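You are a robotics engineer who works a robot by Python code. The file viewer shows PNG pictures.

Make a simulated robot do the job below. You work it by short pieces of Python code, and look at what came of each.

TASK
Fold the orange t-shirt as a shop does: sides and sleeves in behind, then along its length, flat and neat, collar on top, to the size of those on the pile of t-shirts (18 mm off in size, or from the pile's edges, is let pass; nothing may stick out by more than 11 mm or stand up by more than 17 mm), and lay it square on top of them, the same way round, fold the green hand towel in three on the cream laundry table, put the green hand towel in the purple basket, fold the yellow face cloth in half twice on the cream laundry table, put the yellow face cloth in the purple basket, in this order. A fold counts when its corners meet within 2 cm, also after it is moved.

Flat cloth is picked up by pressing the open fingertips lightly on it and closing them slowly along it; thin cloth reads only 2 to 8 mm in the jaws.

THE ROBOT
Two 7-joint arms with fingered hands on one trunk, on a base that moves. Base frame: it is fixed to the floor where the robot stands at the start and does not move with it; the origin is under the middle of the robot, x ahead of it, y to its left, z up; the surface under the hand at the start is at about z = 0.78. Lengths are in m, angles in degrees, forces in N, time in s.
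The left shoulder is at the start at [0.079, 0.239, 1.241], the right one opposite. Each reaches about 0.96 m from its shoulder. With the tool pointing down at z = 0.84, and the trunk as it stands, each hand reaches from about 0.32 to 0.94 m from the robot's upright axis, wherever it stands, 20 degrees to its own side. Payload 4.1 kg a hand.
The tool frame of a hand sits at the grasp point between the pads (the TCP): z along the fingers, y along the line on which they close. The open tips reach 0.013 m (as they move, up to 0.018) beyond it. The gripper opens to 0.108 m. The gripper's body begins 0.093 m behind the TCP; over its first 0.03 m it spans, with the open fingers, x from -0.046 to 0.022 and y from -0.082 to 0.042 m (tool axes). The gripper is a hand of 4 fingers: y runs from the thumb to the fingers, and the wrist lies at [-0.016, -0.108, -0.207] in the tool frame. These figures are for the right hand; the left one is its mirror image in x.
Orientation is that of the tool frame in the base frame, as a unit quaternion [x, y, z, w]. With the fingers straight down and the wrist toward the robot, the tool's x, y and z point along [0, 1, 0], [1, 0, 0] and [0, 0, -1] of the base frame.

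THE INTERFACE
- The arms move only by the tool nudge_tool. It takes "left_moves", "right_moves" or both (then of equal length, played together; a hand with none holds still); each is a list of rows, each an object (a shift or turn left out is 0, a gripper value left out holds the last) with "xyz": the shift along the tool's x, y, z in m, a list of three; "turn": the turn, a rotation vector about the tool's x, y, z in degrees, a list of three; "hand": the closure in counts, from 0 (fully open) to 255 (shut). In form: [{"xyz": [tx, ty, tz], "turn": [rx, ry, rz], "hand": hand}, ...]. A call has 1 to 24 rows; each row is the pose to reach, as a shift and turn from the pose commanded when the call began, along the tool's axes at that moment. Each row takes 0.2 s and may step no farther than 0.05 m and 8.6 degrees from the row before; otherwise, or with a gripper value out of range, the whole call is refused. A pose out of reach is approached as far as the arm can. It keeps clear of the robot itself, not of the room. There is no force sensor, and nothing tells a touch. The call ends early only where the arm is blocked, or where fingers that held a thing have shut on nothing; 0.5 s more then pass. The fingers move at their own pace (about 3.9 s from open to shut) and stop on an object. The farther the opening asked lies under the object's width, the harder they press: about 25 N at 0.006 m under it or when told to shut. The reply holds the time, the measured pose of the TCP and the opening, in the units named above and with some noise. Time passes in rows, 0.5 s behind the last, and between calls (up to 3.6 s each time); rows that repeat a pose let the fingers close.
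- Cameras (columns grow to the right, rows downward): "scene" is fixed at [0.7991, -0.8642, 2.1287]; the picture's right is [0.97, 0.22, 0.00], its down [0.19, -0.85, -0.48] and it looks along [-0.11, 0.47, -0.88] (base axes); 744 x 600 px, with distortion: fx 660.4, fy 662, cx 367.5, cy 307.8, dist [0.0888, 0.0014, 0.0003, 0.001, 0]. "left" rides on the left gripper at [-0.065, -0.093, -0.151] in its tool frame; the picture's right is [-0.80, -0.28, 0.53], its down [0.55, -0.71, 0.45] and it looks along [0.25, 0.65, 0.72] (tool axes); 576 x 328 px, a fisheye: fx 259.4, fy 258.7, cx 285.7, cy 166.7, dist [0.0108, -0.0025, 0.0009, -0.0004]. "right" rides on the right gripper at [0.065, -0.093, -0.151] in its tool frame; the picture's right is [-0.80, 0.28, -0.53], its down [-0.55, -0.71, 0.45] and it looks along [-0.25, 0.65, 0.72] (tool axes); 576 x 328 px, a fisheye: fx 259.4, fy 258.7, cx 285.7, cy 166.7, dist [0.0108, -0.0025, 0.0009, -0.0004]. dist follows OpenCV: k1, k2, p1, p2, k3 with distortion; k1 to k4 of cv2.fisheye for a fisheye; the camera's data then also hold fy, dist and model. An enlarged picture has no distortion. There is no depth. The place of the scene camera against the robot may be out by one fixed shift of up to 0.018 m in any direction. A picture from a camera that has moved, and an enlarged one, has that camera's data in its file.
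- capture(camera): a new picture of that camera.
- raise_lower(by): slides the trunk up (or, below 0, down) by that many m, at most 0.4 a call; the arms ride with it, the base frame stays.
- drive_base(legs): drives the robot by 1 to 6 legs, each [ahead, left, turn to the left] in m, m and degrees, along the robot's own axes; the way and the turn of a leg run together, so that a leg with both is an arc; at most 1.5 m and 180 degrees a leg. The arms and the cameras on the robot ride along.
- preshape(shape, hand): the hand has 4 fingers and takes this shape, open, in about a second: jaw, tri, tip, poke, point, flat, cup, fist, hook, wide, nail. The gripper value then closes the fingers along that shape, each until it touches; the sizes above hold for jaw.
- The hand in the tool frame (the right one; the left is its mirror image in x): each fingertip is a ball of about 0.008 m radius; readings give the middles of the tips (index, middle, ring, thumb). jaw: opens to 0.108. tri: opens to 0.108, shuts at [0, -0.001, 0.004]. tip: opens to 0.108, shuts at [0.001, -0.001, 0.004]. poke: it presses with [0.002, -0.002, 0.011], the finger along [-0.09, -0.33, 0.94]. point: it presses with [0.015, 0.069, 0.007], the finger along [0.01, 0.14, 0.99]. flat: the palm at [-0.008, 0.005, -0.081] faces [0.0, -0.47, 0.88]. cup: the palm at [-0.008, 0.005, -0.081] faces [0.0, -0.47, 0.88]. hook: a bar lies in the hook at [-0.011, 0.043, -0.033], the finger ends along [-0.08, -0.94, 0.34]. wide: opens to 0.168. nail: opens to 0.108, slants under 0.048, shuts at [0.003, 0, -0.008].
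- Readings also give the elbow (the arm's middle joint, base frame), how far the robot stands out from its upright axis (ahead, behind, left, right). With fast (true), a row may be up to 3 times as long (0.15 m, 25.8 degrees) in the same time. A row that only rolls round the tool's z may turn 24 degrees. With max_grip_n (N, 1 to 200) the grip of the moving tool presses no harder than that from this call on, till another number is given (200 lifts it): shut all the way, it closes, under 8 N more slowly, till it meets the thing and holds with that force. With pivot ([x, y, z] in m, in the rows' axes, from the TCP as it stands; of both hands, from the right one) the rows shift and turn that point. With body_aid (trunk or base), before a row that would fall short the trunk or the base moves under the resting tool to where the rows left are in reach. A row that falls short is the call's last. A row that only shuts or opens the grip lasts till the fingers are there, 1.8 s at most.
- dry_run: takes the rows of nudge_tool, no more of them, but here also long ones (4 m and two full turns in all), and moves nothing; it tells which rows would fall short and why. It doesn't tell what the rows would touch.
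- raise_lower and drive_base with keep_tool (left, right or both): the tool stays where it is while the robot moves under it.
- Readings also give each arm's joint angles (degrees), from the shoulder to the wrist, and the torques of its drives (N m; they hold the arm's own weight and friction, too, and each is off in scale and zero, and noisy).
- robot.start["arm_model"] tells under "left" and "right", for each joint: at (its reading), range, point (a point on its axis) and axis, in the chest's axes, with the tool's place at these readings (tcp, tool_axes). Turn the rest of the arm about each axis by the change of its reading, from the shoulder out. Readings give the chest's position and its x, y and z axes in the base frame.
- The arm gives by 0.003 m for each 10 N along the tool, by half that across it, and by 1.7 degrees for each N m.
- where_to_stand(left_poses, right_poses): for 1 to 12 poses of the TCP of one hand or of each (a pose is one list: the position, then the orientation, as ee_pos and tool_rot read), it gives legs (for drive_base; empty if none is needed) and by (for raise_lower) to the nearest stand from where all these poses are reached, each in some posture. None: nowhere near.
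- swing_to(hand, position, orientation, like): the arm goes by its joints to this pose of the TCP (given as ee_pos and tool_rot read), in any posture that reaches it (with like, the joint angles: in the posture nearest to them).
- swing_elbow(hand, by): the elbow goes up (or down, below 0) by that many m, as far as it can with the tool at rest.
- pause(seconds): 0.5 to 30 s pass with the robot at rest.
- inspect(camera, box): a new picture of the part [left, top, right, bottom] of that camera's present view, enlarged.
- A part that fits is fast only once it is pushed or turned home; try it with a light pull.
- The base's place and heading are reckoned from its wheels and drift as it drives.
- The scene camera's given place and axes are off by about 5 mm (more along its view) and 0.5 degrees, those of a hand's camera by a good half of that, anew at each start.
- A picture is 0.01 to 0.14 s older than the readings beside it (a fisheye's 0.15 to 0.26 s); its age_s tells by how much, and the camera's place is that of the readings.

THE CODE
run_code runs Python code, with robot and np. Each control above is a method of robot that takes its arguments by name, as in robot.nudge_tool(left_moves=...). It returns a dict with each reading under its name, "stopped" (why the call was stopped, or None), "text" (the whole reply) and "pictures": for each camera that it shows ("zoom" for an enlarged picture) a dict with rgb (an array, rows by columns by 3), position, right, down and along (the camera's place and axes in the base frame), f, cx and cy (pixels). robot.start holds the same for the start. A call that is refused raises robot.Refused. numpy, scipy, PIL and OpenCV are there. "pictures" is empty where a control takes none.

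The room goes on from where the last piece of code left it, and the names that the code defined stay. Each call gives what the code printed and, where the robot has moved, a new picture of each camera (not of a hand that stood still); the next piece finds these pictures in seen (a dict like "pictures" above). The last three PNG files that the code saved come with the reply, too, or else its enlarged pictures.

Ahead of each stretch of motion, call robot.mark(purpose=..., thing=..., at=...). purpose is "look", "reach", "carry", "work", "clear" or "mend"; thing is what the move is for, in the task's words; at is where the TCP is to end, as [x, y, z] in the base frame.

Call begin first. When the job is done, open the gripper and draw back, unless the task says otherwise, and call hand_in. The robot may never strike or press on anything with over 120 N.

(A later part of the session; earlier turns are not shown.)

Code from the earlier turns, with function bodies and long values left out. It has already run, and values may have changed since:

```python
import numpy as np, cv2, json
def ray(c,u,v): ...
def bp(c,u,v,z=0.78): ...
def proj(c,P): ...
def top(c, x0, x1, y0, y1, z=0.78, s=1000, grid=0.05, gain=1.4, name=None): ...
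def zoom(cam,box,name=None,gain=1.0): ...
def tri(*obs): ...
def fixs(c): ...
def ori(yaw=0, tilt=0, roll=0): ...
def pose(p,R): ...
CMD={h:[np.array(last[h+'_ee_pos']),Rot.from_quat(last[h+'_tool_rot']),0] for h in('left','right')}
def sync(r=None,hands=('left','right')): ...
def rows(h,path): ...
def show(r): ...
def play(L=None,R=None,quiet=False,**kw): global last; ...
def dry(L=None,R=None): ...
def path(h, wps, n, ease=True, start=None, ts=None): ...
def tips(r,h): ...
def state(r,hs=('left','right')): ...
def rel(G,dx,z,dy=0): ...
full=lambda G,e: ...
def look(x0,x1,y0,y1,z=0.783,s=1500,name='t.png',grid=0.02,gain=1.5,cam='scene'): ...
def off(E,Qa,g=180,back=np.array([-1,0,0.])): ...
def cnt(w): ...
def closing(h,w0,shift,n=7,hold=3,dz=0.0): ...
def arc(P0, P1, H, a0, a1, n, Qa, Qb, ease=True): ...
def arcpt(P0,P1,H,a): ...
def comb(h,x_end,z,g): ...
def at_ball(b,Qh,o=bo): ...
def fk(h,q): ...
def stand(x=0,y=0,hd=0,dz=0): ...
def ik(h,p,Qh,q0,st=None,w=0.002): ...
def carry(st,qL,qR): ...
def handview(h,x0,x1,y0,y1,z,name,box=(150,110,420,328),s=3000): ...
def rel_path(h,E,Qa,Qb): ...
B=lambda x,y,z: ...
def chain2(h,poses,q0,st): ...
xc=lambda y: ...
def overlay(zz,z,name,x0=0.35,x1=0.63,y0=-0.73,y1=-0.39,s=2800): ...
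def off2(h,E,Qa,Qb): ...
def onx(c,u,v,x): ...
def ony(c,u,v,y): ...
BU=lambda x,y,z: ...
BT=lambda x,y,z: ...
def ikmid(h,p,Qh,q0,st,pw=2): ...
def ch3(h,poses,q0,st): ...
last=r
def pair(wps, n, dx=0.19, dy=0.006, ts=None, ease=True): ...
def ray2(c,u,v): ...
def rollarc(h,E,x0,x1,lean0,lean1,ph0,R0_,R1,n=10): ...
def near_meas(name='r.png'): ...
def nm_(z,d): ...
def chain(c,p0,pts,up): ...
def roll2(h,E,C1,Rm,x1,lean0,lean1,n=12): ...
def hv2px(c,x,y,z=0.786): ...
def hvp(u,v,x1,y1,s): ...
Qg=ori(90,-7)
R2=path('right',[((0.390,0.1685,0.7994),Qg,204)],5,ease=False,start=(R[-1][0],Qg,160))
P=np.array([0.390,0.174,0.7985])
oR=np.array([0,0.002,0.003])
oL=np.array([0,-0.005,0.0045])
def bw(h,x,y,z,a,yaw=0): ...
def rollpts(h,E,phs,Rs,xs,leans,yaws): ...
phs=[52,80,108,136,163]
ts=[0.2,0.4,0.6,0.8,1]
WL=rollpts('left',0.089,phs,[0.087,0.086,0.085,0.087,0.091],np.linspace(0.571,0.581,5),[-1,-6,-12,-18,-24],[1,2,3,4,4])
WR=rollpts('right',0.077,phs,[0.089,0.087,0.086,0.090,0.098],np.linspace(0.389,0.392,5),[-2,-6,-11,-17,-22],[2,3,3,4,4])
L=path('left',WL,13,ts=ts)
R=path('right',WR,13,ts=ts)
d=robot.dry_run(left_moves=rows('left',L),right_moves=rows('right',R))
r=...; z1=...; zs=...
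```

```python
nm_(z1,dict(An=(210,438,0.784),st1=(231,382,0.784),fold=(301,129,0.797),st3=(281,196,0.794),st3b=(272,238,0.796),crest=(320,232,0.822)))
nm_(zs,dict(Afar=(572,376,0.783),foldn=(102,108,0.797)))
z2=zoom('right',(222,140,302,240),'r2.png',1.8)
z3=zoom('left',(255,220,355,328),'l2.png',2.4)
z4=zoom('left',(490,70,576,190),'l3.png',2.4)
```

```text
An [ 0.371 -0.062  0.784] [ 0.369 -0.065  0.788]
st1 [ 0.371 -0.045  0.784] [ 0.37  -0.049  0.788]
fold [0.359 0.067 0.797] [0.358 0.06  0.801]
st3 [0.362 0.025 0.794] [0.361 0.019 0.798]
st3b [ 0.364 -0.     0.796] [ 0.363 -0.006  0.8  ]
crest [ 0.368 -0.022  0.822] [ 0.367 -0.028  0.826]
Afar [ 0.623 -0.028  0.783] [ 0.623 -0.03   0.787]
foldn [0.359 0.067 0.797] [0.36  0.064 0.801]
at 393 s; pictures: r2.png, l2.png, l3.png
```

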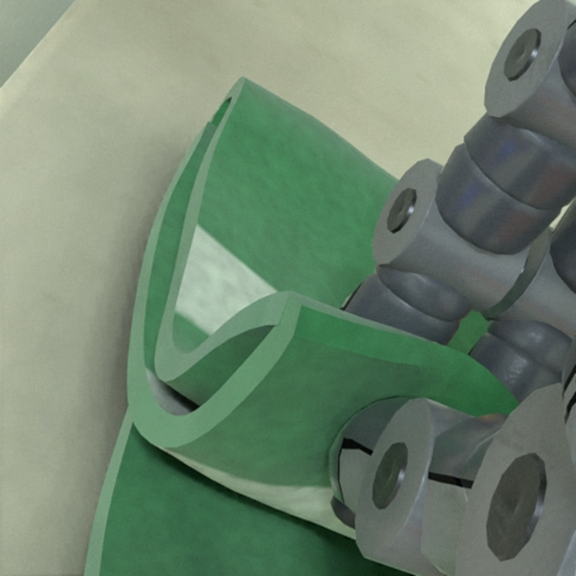

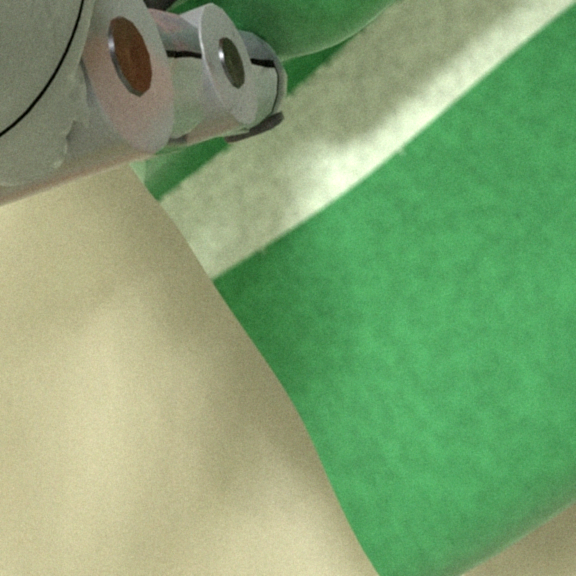

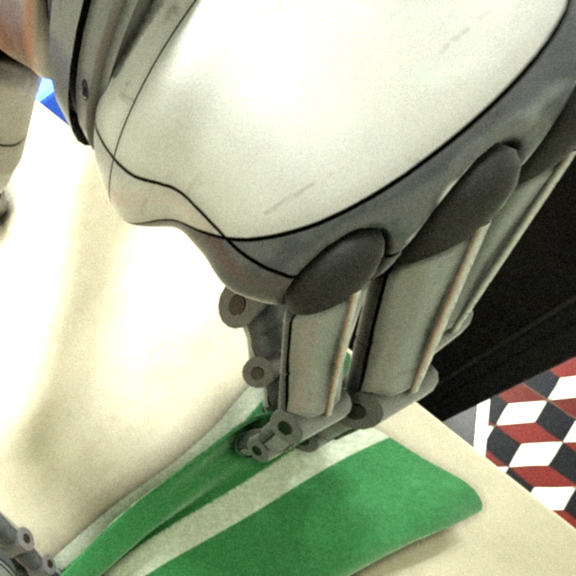

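```python
print(np.round(bp(z2,213,122,0.787),3))
robot.mark(purpose='work',thing='green hand towel',at=[0.396,-0.037,0.805])
L=path('left',[bw('left',0.584,-0.005,0.802,-26,4)],4);R=path('right',[bw('right',0.394,-0.030,0.810,-23,4),bw('right',0.395,-0.035,0.802,-24,4)],4)
r=play(L,R);state(r)
z1=zoom('right',(170,110,340,300),'r.png',1.8)
zl=handview('left',0.32,0.66,-0.10,0.16,0.790,'l.png',box=(200,0,576,328),s=2500)
z2=zoom('right',(222,130,302,240),'r2.png',1.8)
```

```text
[0.359 0.067 0.787]
left [0.5841, -0.0129, 0.8046] err mm [-0.  -1.4  0.7] rot [ 0.   0.  -0.1] w 0.0 elbow [0.485, 0.213, 1.265]
right [0.3965, -0.0407, 0.8034] err mm [ 1.4 -2.7 -0.5] rot [ 0.  -0.2 -0.2] w 0.0086 elbow [0.193, -0.47, 0.906]
t 394.0 out [0.68, 0.29, 0.32, 0.5] chest [0.0318, -0.065, 1.2402]
  left z 0.8046 dz 0.7 w 0.0 tipz [0.7922 0.7902 0.7964 0.7992] loc [ 0.002   0.0039  0.0037  0.0053  0.0002  0.0001 -0.0155  0.0047] tq [27.07, 9.33, 5.42, -5.44, 0.29, -0.78]
  right z 0.8034 dz -0.5 w 0.0086 tipz [0.7968 0.7963 0.799  0.7928] loc [ 0.0122  0.0039  0.0104  0.0037  0.0091  0.0002 -0.0047  0.0008] tq [9.33, 4.46, 4.5, 7.25, 1.48, 0.37]
at 394 s; pictures: scene, right, left, r.png, l.png, r2.png
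```

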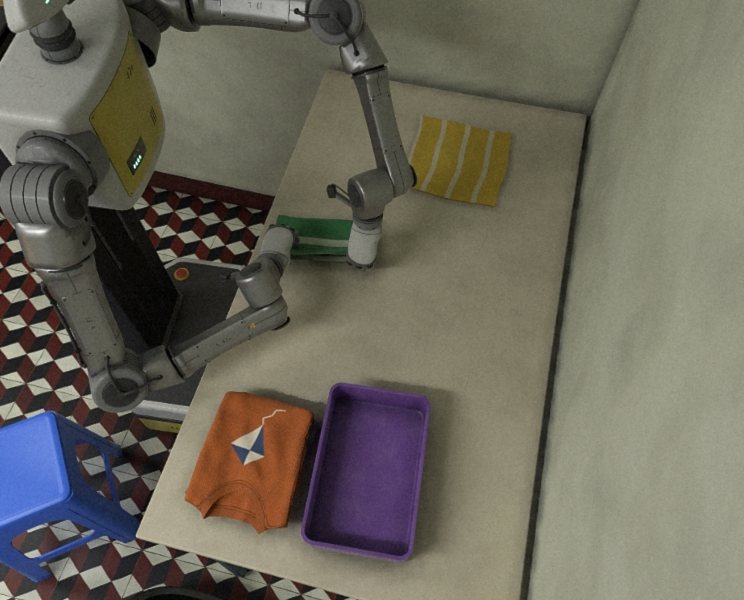

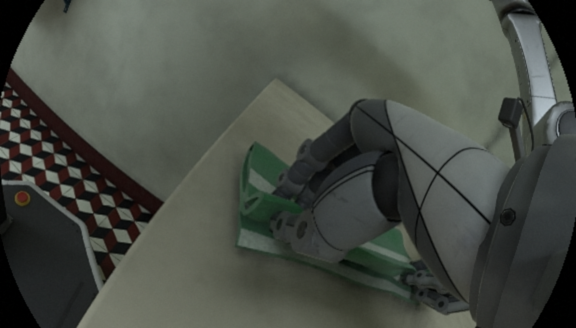

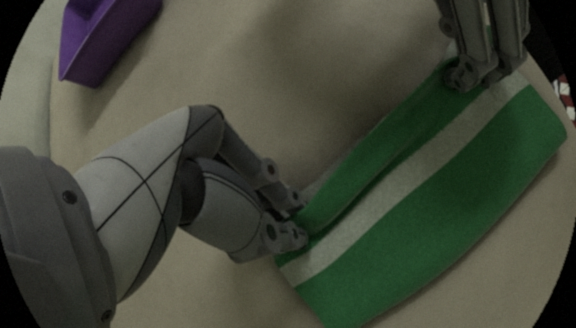

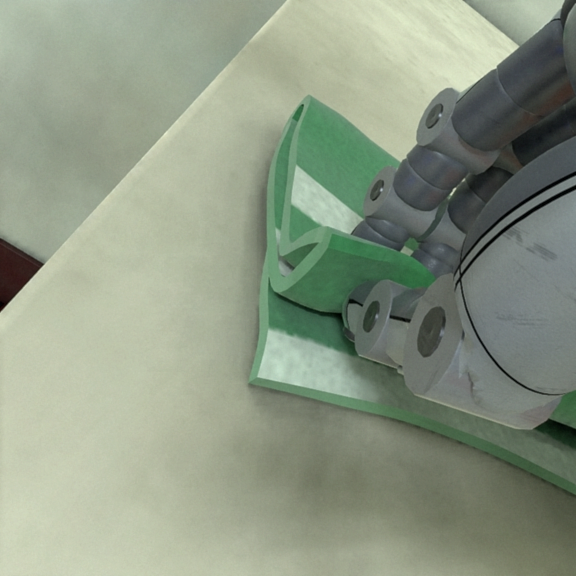

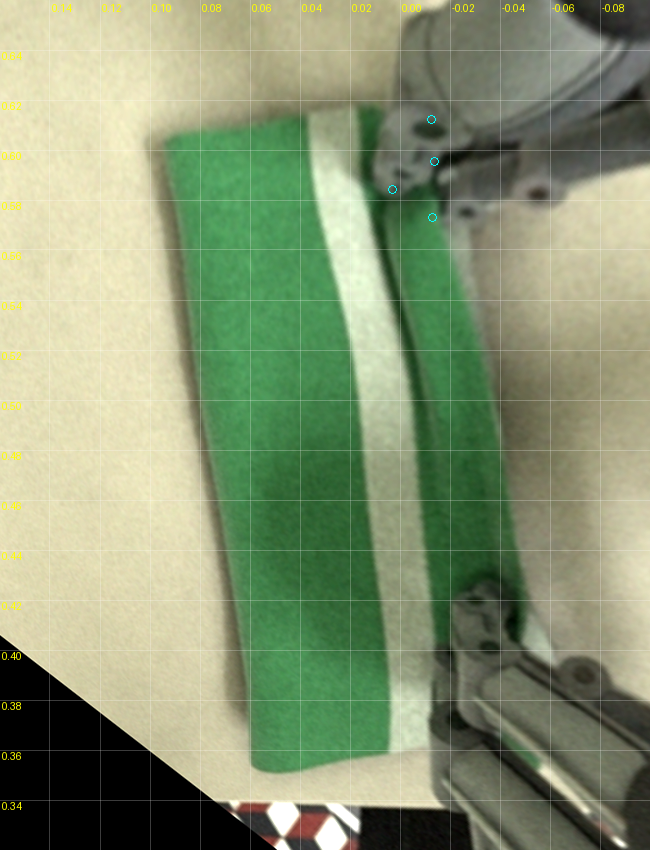

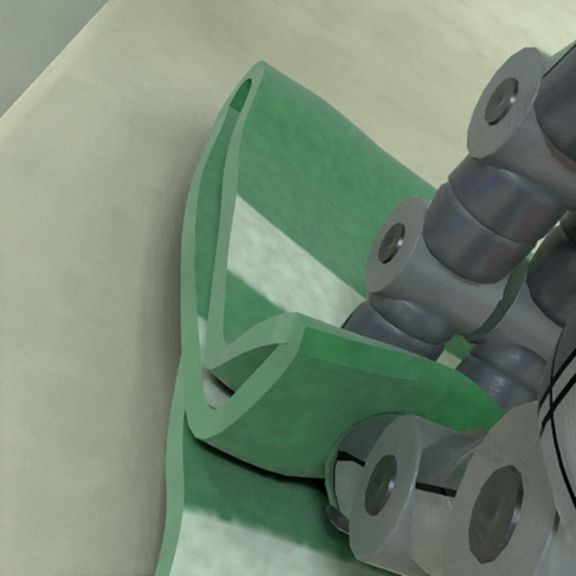

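```python
nm_(z1,dict(An=(252,383,0.784),fold=(307,96,0.795),st3=(297,166,0.793),crest=(328,230,0.812)))
print('Bn',np.round(bp(z2,231,108,0.787),3))
An=bp(z1,252,383,0.784);s3=bp(z1,297,166,0.793)
print(s3-An)
if 0.056<s3[1]-An[1]<0.074:
    robot.mark(purpose='clear',thing='green hand towel',at=[0.40,-0.01,0.862])
    g=cnt(0.018)
    PL=CMD['left'][0].copy();PR=CMD['right'][0].copy();Ql=CMD['left'][1];Qr=CMD['right'][1]
    L=[(PL+[0,-0.002*i,0.001*i],Ql,g) for i in (1,2,3,3)];R=[(PR+[0,-0.002*i,0.001*i],Qr,cnt(0.024)) for i in (1,2,3,3)]
    L+=path('left',[(PL+[0,-0.017,0.034],ori(-89,-17),None),((0.578,0.01,0.866),ori(-90,-4),None)],6,start=(L[-1][0],Ql,g))
    R+=path('right',[(PR+[0,-0.017,0.034],ori(91,15),None),((0.402,-0.015,0.866),ori(90,4),None)],6,start=(R[-1][0],Qr,g))
    r=play(L,R)
    z1=zoom('right',(170,150,300,310),'r.png',1.8)
    zl=handview('left',0.32,0.66,-0.10,0.16,0.790,'l.png',box=(200,0,576,328),s=2500)
    zs=fixs(zoom('scene',(260,190,410,310),'s.png',1.6))
```

```text
An [ 0.375 -0.071  0.784] [ 0.374 -0.075  0.788]
fold [0.358 0.063 0.795] [0.357 0.054 0.799]
st3 [0.364 0.014 0.793] [0.363 0.006 0.797]
crest [ 0.373 -0.041  0.812] [ 0.371 -0.047  0.816]
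Bn [0.358 0.055 0.787]
[-0.0107  0.0851  0.009 ]
at 394 s; pictures: none, as the robot has not moved
```

```python
robot.mark(purpose='work',thing='green hand towel',at=[0.402,-0.06,0.805])
R=path('right',[bw('right',0.398,-0.046,0.813,-28,6),bw('right',0.402,-0.057,0.803,-30,8)],4)
d=robot.dry_run(right_moves=rows('right',R));print(d['text'][:100])
r=play(None,R);state(r);print(r['right_elbow'] if 'right_elbow' in r else '')
z1=zoom('right',(170,110,340,300),'r.png',1.8)
zl=handview('left',0.32,0.66,-0.12,0.14,0.790,'l.png',box=(200,0,576,328),s=2500)
zs=fixs(zoom('scene',(260,190,410,310),'s.png',1.6))
```

```text
every row is in reach
right fingertips at the last pose, as now bent (base frame): [[0.392, -0.049, 
left [0.5842, -0.0132, 0.8048] err mm [ 0.1 -1.7  0.9] rot [ 0.   0.  -0.1] w 0.0 elbow [0.485, 0.213, 1.265]
right [0.403, -0.0626, 0.804] err mm [ 0.7 -2.4 -0.6] rot [ 0.1 -0.1 -0.3] w 0.0086 elbow [0.184, -0.476, 0.907]
t 395.3 out [0.68, 0.29, 0.32, 0.5] chest [0.0317, -0.0651, 1.2402]
  left z 0.8048 dz 0.9 w 0.0 tipz [0.7924 0.7904 0.7966 0.7994] loc [ 0.002   0.0039  0.0037  0.0053  0.0002  0.0001 -0.0155  0.0047] tq [26.66, 9.4, 5.41, -5.45, 0.3, -0.54]
  right z 0.804 dz -0.6 w 0.0086 tipz [0.7987 0.798  0.8004 0.793 ] loc [ 0.0122  0.0039  0.0104  0.0037  0.0091  0.0002 -0.0047  0.0008] tq [9.87, 5.59, 5.03, 7.06, 1.3, 0.65]
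[0.184, -0.476, 0.907]
at 395 s; pictures: scene, right, r.png, l.png, s.png
```

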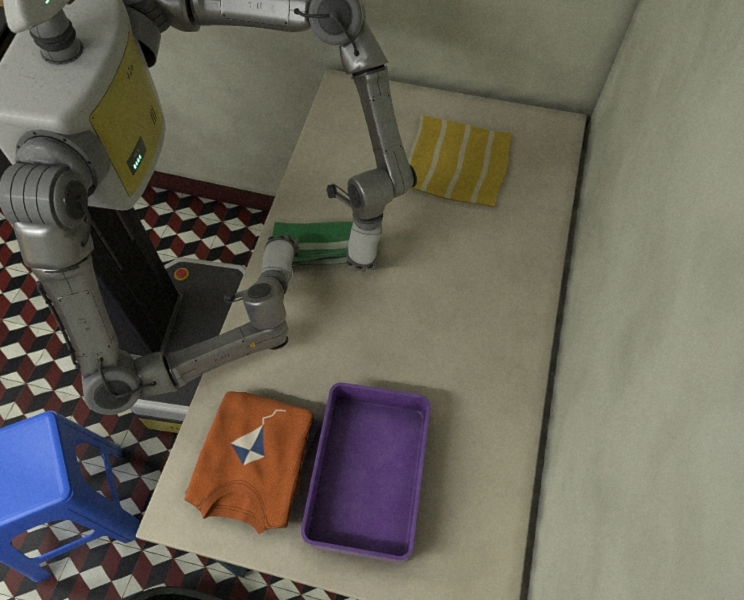

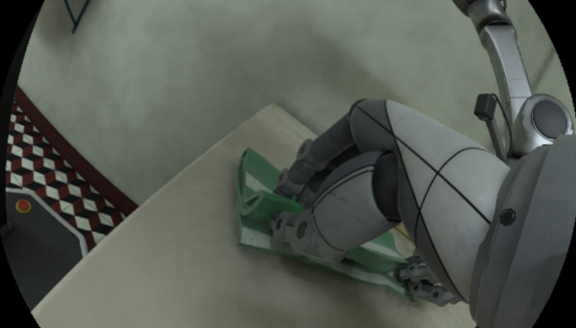

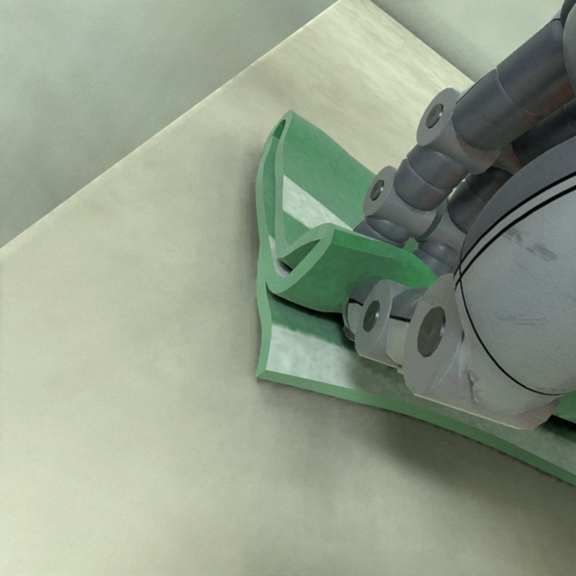

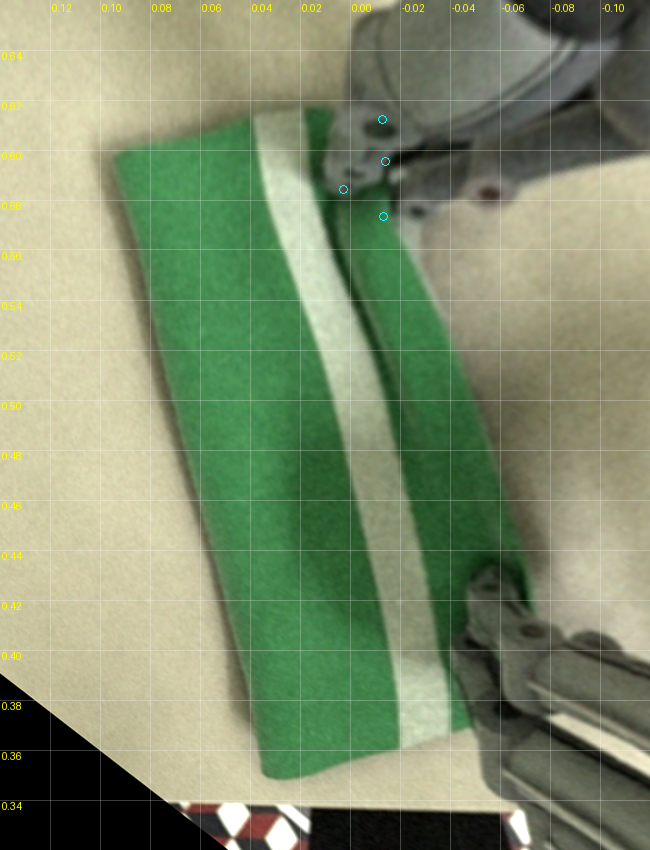

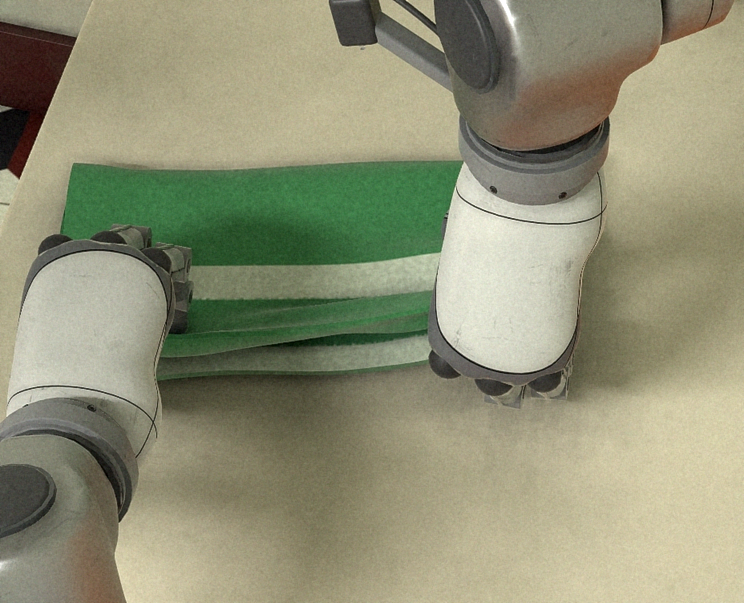

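```python
nm_(z1,dict(An=(259,377,0.784),st1=(270,323,0.784),fold=(291,112,0.793),st3=(284,174,0.795),crest=(331,226,0.812)))
def lpx(u,v,x1=0.66,y1=0.14,z=0.790,s=2500): return proj(zl,[[x1-v/s,y1-u/s,z]])[0]
print('st3',tri((z1,284,174),(zl,*lpx(401,748))))
print('st3b',tri((z1,282,207),(zl,*lpx(451,733))))
print('fold',tri((z1,291,112),(zl,*lpx(268,775))),tri((z1,291,112),(zs,73,164)))
z2=zoom('right',(222,130,302,250),'r2.png',1.8)
```

```text
An [ 0.384 -0.092  0.784] [ 0.383 -0.097  0.788]
st1 [ 0.382 -0.072  0.784] [ 0.381 -0.077  0.788]
fold [0.356 0.051 0.793] [0.356 0.04  0.797]
st3 [ 0.365 -0.011  0.795] [ 0.365 -0.02   0.799]
crest [ 0.38  -0.061  0.812] [ 0.379 -0.069  0.816]
st3 (array([ 0.3656, -0.0192,  0.7976]), array([0.0012, 0.0012]))
st3b (array([ 0.3701, -0.0385,  0.7966]), array([0.0016, 0.0016]))
fold (array([0.3563, 0.0318, 0.7988]), array([0.0011, 0.0011])) (array([0.3558, 0.028 , 0.8008]), array([0.0003, 0.0003]))
at 395 s; pictures: r2.png
```

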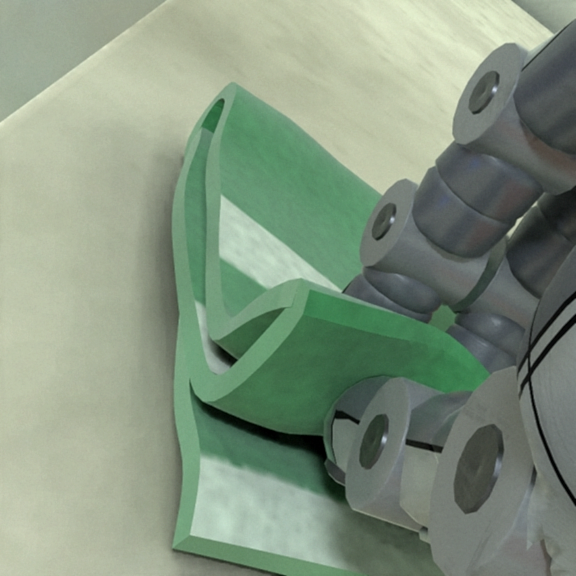

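```python
robot.mark(purpose='clear',thing='green hand towel',at=[0.41,-0.04,0.866])
g=cnt(0.018)
PL=CMD['left'][0].copy();PR=CMD['right'][0].copy();Ql=CMD['left'][1];Qr=CMD['right'][1]
L=[(PL+[0,-0.002*i,0.001*i],Ql,g) for i in (1,2,3,3)];R=[(PR+[0,-0.002*i,0.001*i],Qr,cnt(0.024)) for i in (1,2,3,3)]
L+=path('left',[(PL+[0,-0.017,0.034],ori(-89,-17),None),((0.578,0.005,0.866),ori(-88,-4),None)],7,start=(L[-1][0],Ql,g))
R+=path('right',[(PR+[0.003,-0.019,0.034],ori(95,21),None),((0.412,-0.04,0.866),ori(95,6),None)],7,start=(R[-1][0],Qr,g))
r=play(L,R)
z1=zoom('right',(170,150,300,310),'r.png',1.8)
zl=handview('left',0.32,0.66,-0.12,0.14,0.790,'l.png',box=(200,0,576,328),s=2500)
zs=fixs(zoom('scene',(260,190,410,310),'s.png',1.6))
```

```text
left [0.5786, 0.0058, 0.8653] err mm [ 0.6  0.8 -0.7] rot [ 0.1 -0.1  0.1] w 0.0138 elbow [0.445, 0.35, 1.249]
right [0.412, -0.0403, 0.8647] err mm [ 0.  -0.3 -1.3] rot [-0.1 -0.1 -0.1] w 0.0259 elbow [0.316, -0.458, 0.952]
t 398.8 out [0.67, 0.29, 0.47, 0.49] chest [0.0322, -0.0642, 1.2401]
at 399 s; pictures: scene, right, left, r.png, l.png, s.png
```

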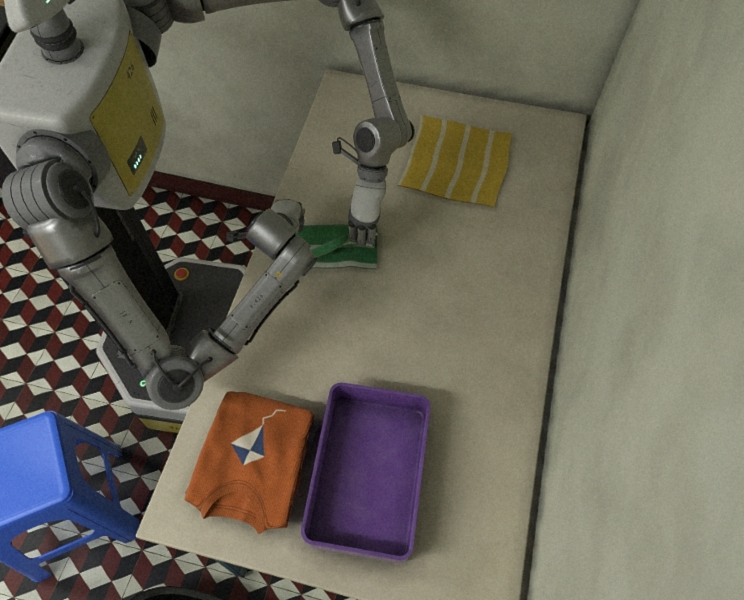

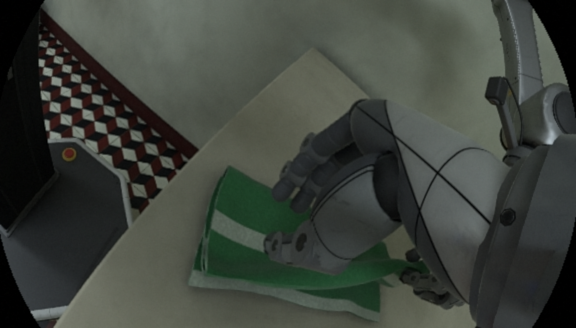

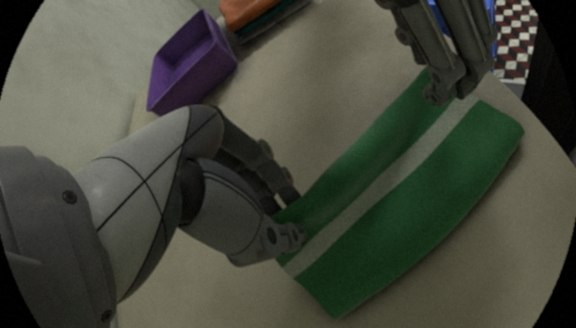

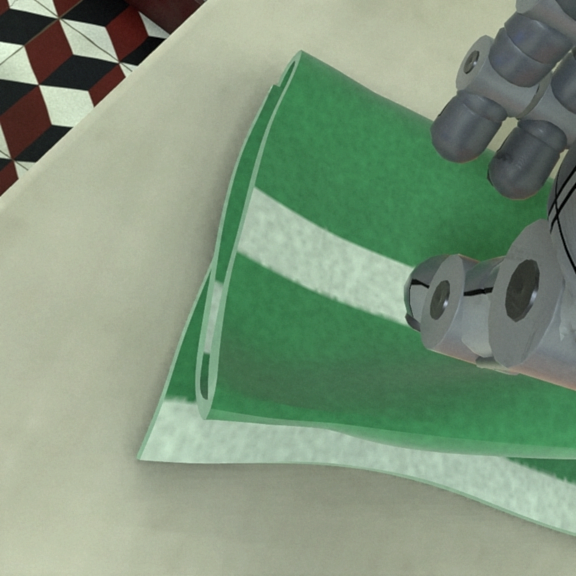

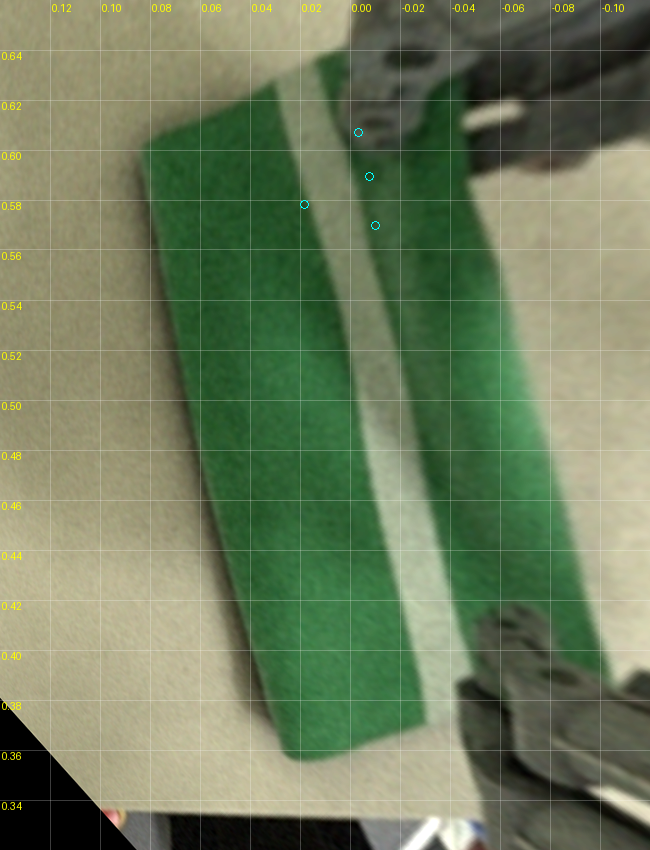

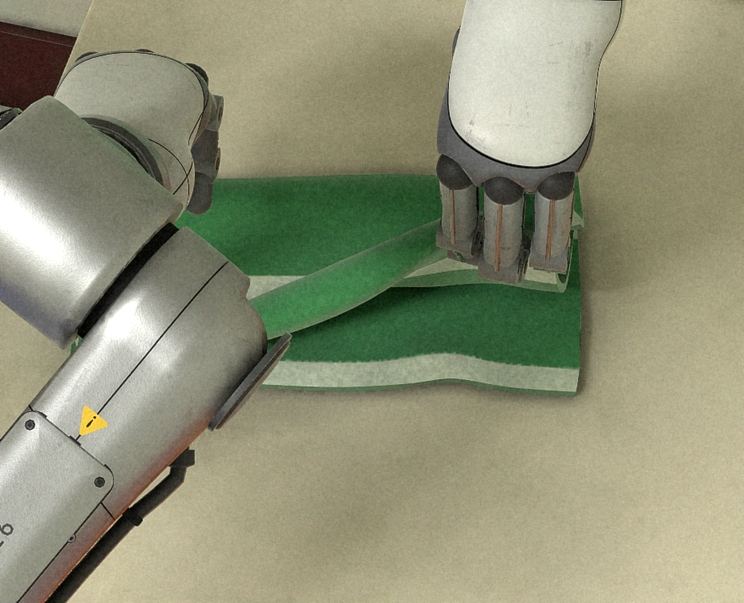

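```python
state(last);print(tips(last,'left'))
z3=zoom('left',(250,170,370,328),'l2.png',2.6)
z2=zoom('right',(350,230,470,328),'r2.png',2.0)
z4=fixs(zoom('scene',(335,215,395,275),'s2.png',1.8))
```

```text
left z 0.8653 dz -0.7 w 0.0138 tipz [0.8518 0.8526 0.8561 0.8546] loc [ 0.0162  0.0043  0.0142  0.0037  0.0103  0.0005 -0.0122  0.0036] tq [25.48, 8.75, 8.12, -1.24, 1.08, -0.18]
  right z 0.8647 dz -1.3 w 0.0259 tipz [0.855  0.8553 0.8585 0.8511] loc [ 0.0195  0.0037  0.0201  0.0035  0.021   0.0004 -0.0201  0.0036] tq [16.82, 3.76, 8.2, 5.44, 1.26, -1.17]
[[ 0.5697 -0.0104  0.8598]
 [ 0.5894 -0.0077  0.8606]
 [ 0.607  -0.0034  0.8641]
 [ 0.5783  0.0182  0.8626]]
at 399 s; pictures: l2.png, r2.png, s2.png
```

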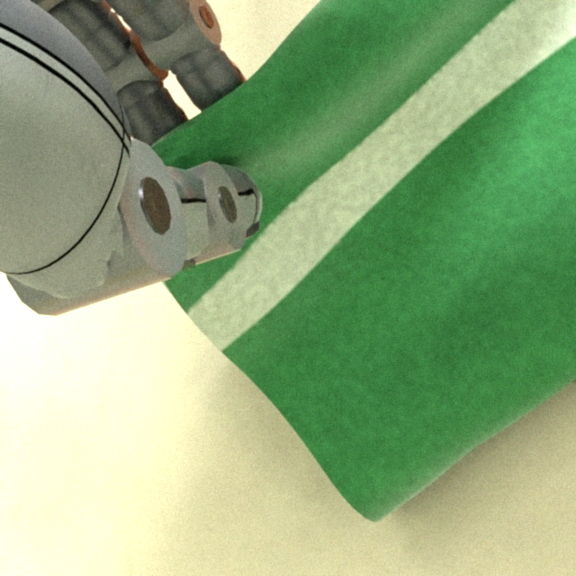

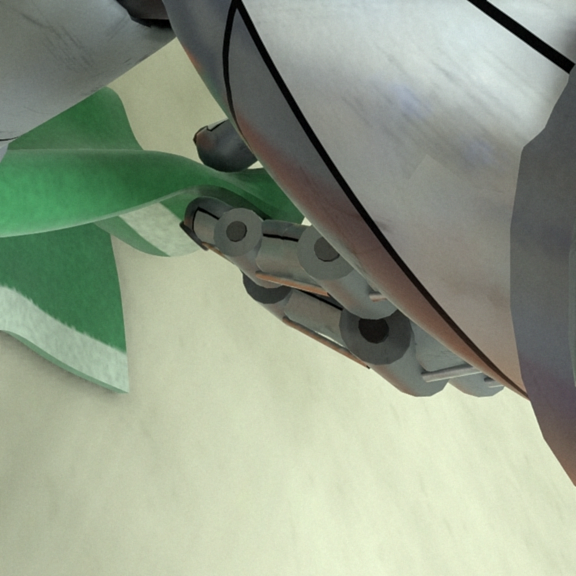

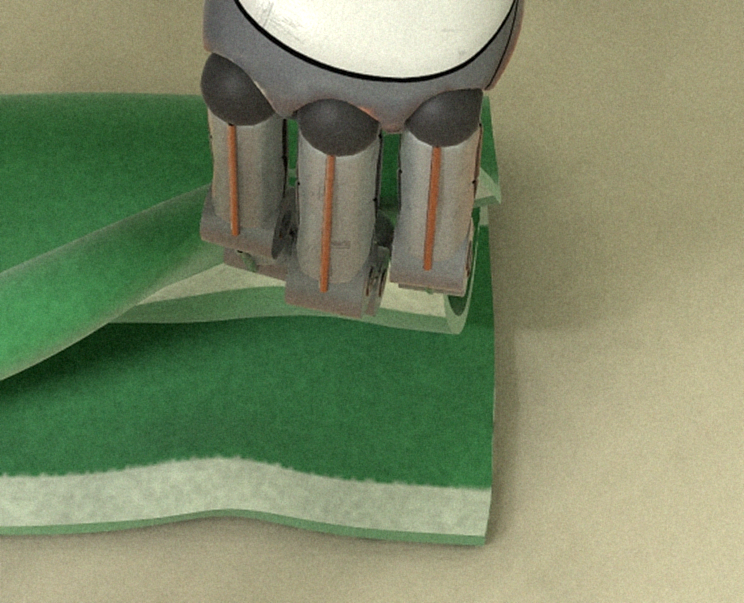

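```python
print('st4 out',tri((z2,168,254),(z4,450,318)))
print('Afar',tri((z2,127,391),(z4,487,544)), np.round(bp(z4,487,544,0.783),3))
print('fold far',tri((z2,108,87),(z4,488,92)),tri((z3,374,520),(z4,488,92)))
print('st3 far',tri((z3,223,350),(z4,497,190)))
print('st2 on A',np.round(bp(z4,486,222,0.784),3))
nm_(z1,dict(An=(139,459,0.784),crest=(205,415,0.795),st3=(256,188,0.797),Bn=(274,87,0.79),fold=(301,52,0.797)))
z5=fixs(zoom('scene',(366,222,386,256),'s3.png',2.0))
z6=zoom('right',(360,240,410,300),'r3.png',2.2)
```

```text
st4 out (array([0.6093, 0.0035, 0.8164]), array([0.0023, 0.0023]))
Afar (array([ 0.6274, -0.0338,  0.7812]), array([0.0029, 0.0029])) [ 0.628 -0.038  0.783]
fold far (array([0.601 , 0.0827, 0.7965]), array([0.0013, 0.0013])) (array([0.6001, 0.0847, 0.7907]), array([0.0007, 0.0007]))
st3 far (array([0.6128, 0.0375, 0.8188]), array([0.0001, 0.0001]))
st2 on A [0.608 0.052 0.784]
An [ 0.389 -0.097  0.784] [ 0.388 -0.098  0.788]
crest [ 0.395 -0.085  0.795] [ 0.394 -0.086  0.799]
st3 [ 0.374 -0.026  0.797] [ 0.374 -0.028  0.801]
Bn [0.36  0.014 0.79 ] [0.36  0.011 0.794]
fold [0.361 0.028 0.797] [0.36  0.024 0.801]
at 399 s; pictures: s3.png, r3.png
```

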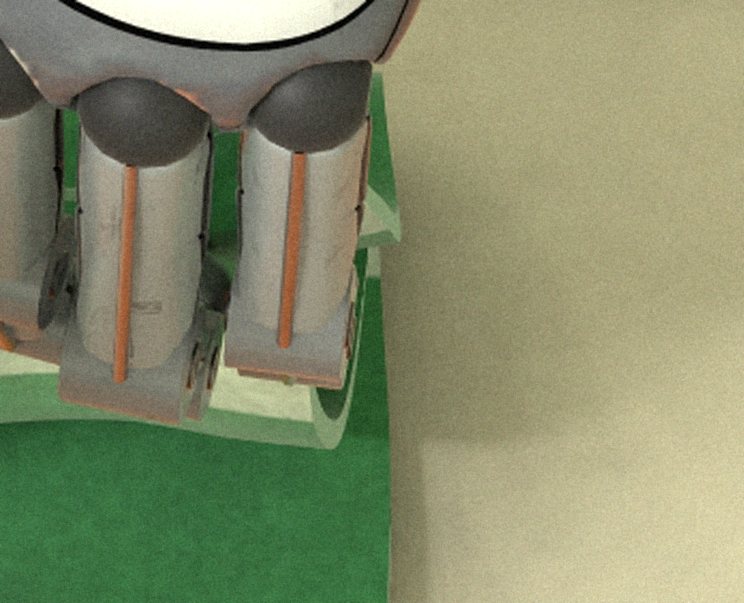

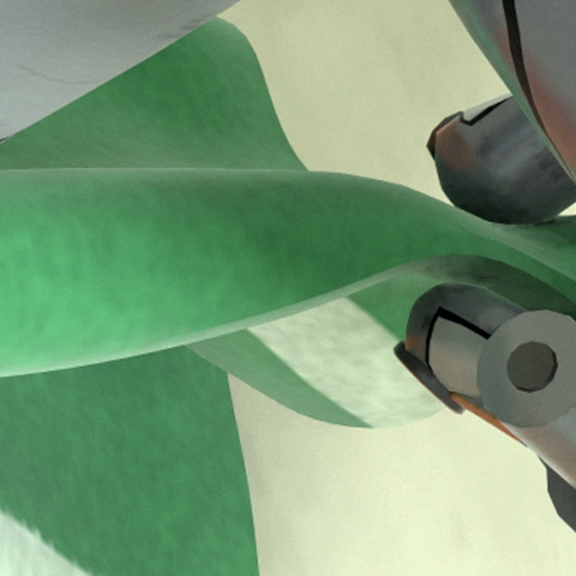

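```python
robot.mark(purpose='mend',thing='green hand towel',at=[0.589,-0.034,0.806])
oL=np.array([0,0.001,0.004])
L=path('left',[bw('left',0.582,-0.006,0.828,-20,9),bw('left',0.589,-0.033,0.803,-28,12)],7,ts=[0.55,1])
PL,Ql=L[-1][0],L[-1][1];g=cnt(0.034)
L+=[(PL+[0.0005*i,-0.002*i,0.001*i],Ql,g) for i in (1,2,3,4,4)]
L+=path('left',[(PL+[0.005,-0.020,0.030],ori(-81,-22),None),((0.590,-0.03,0.866),ori(-85,-5),None)],6,start=(L[-1][0],Ql,g))
d=robot.dry_run(left_moves=rows('left',L));print(d['text'][:100])
r=play(L,None)
z1=zoom('right',(170,150,300,310),'r.png',1.8)
zl=handview('left',0.32,0.66,-0.12,0.14,0.790,'l.png',box=(200,0,576,328),s=2500)
zs=fixs(zoom('scene',(260,190,410,310),'s.png',1.6))
```

```text
every row is in reach
left fingertips at the last pose, as now bent (base frame): [[0.583, -0.046, 0
left [0.5905, -0.0292, 0.8657] err mm [ 0.5  0.8 -0.3] rot [ 0.1 -0.1 -0.1] w 0.0346 elbow [0.461, 0.314, 1.255]
right [0.4117, -0.0403, 0.8651] err mm [-0.3 -0.3 -0.9] rot [-0.1 -0.1 -0.2] w 0.0259 elbow [0.316, -0.4571, 0.952]
t 403.1 out [0.68, 0.29, 0.43, 0.49] chest [0.0324, -0.0648, 1.2401]
at 403 s; pictures: scene, left, r.png, l.png, s.png
```

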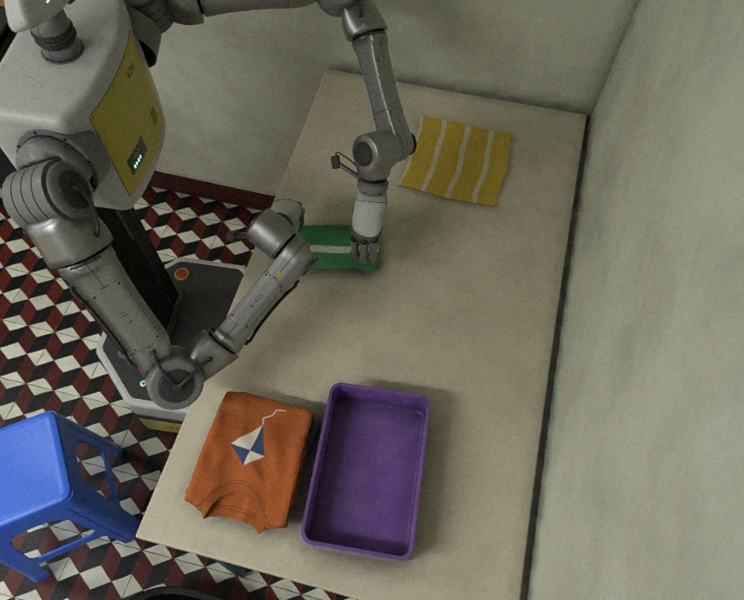

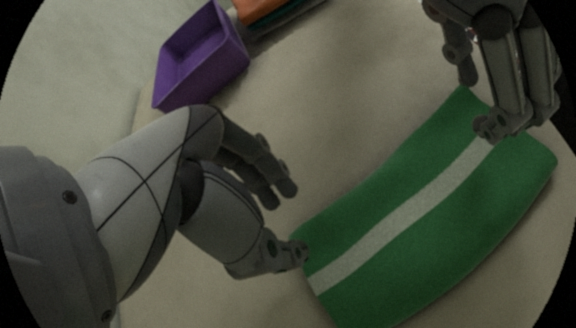

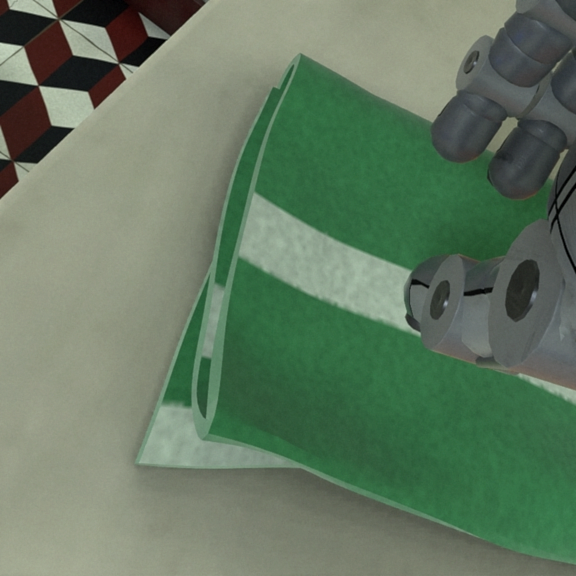

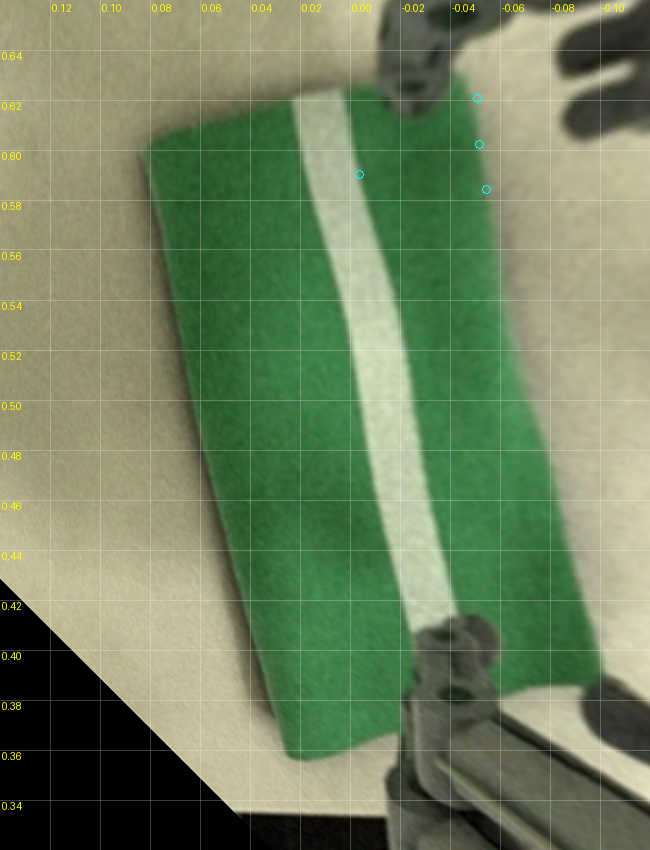

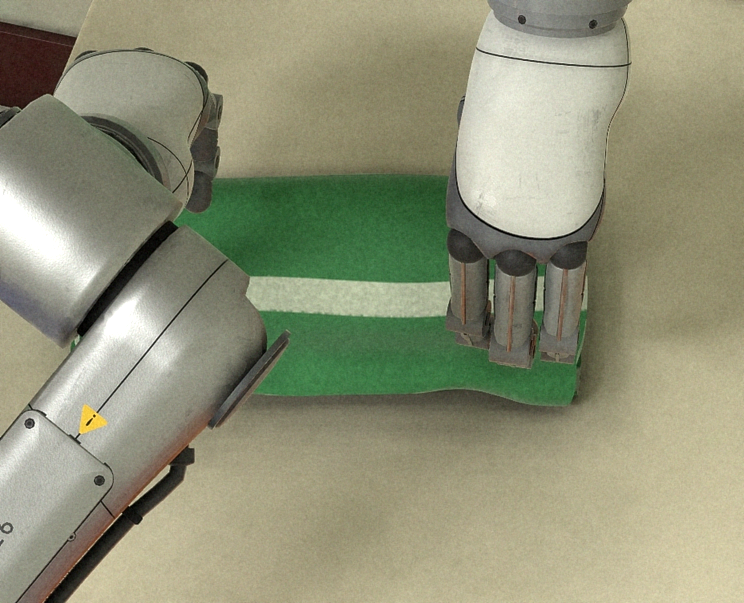

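```python
z3=zoom('left',(430,70,510,150),'l2.png',2.6)
z4=fixs(zoom('scene',(362,245,388,278),'s2.png',1.8))
z5=zoom('right',(340,240,440,328),'r2.png',2.2)
nm_(z1,dict(An=(137,462,0.783),crest=(203,437,0.792),st3=(256,193,0.795),Bn=(275,89,0.788),fold=(301,55,0.795)))
print('st3n',tri((z1,256,193),(zl,*lpx(405,728))))
print('foldn',tri((z1,301,55),(zl,*lpx(290,757))))
print('crestn',tri((z1,207,435),(zl,*lpx(600,685))))
```

```text
An [ 0.388 -0.098  0.783] [ 0.388 -0.099  0.787]
crest [ 0.398 -0.088  0.792] [ 0.397 -0.089  0.796]
st3 [ 0.375 -0.025  0.795] [ 0.374 -0.028  0.799]
Bn [0.361 0.016 0.788] [0.361 0.013 0.792]
fold [0.361 0.029 0.795] [0.361 0.025 0.799]
st3n (array([ 0.373 , -0.0224,  0.7931]), array([0.0024, 0.0024]))
foldn (array([0.3615, 0.0253, 0.7979]), array([0.0011, 0.0011]))
crestn (array([ 0.3952, -0.091 ,  0.8053]), array([0.0007, 0.0007]))
at 403 s; pictures: l2.png, s2.png, r2.png
```

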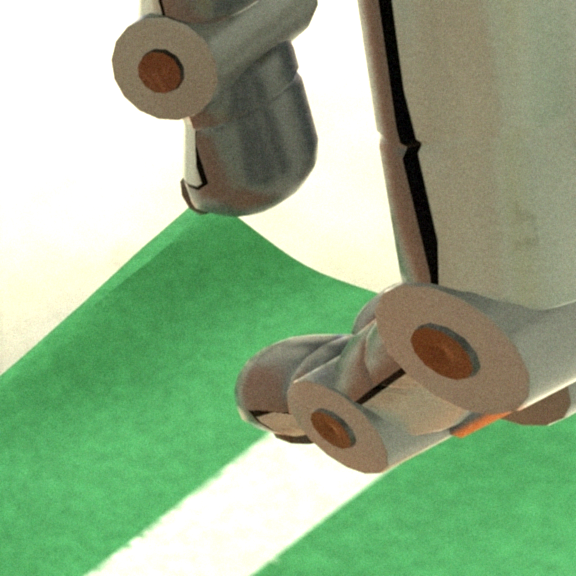

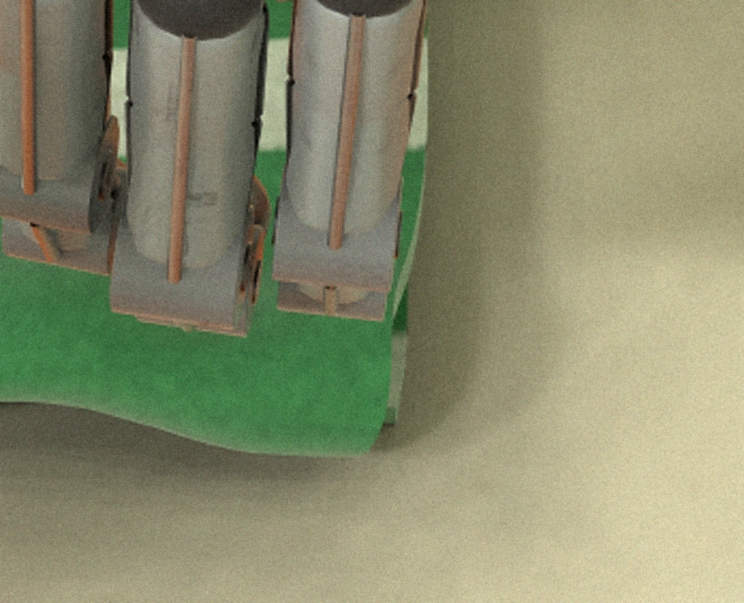

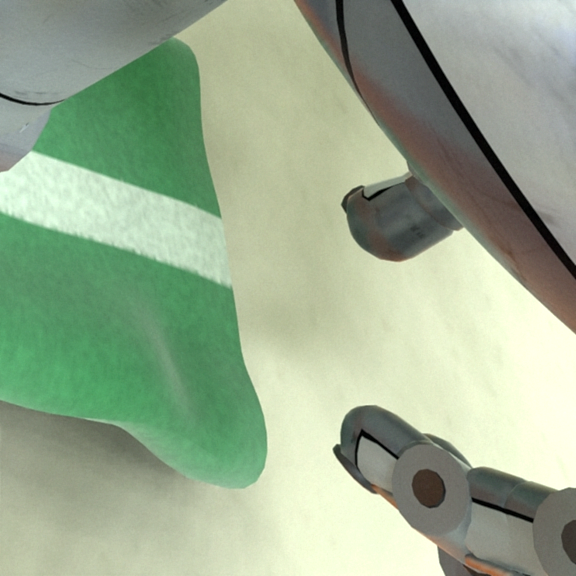

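```python
print('crest far',tri((z5,255,487),(z4,372,453)))
print('Afar',np.round(bp(z4,396,425,0.783),3))
print('st3 far',tri((z5,220,216),(z4,427,40)),tri((z5,232,288),(z4,427,148)))
z6=zoom('right',(180,235,235,290),'r3.png',2.0)
z7=zoom('left',(445,70,490,115),'l3.png',2.8)
z8=fixs(zoom('scene',(268,245,292,275),'s3.png',1.8))
```

```text
crest far (array([ 0.6271, -0.0474,  0.7956]), array([0.0038, 0.0038]))
Afar [ 0.628 -0.038  0.783]
st3 far (array([0.6188, 0.0248, 0.7951]), array([0.0018, 0.0018])) (array([0.6232, 0.0049, 0.7953]), array([0.0014, 0.0014]))
at 403 s; pictures: r3.png, l3.png, s3.png
```

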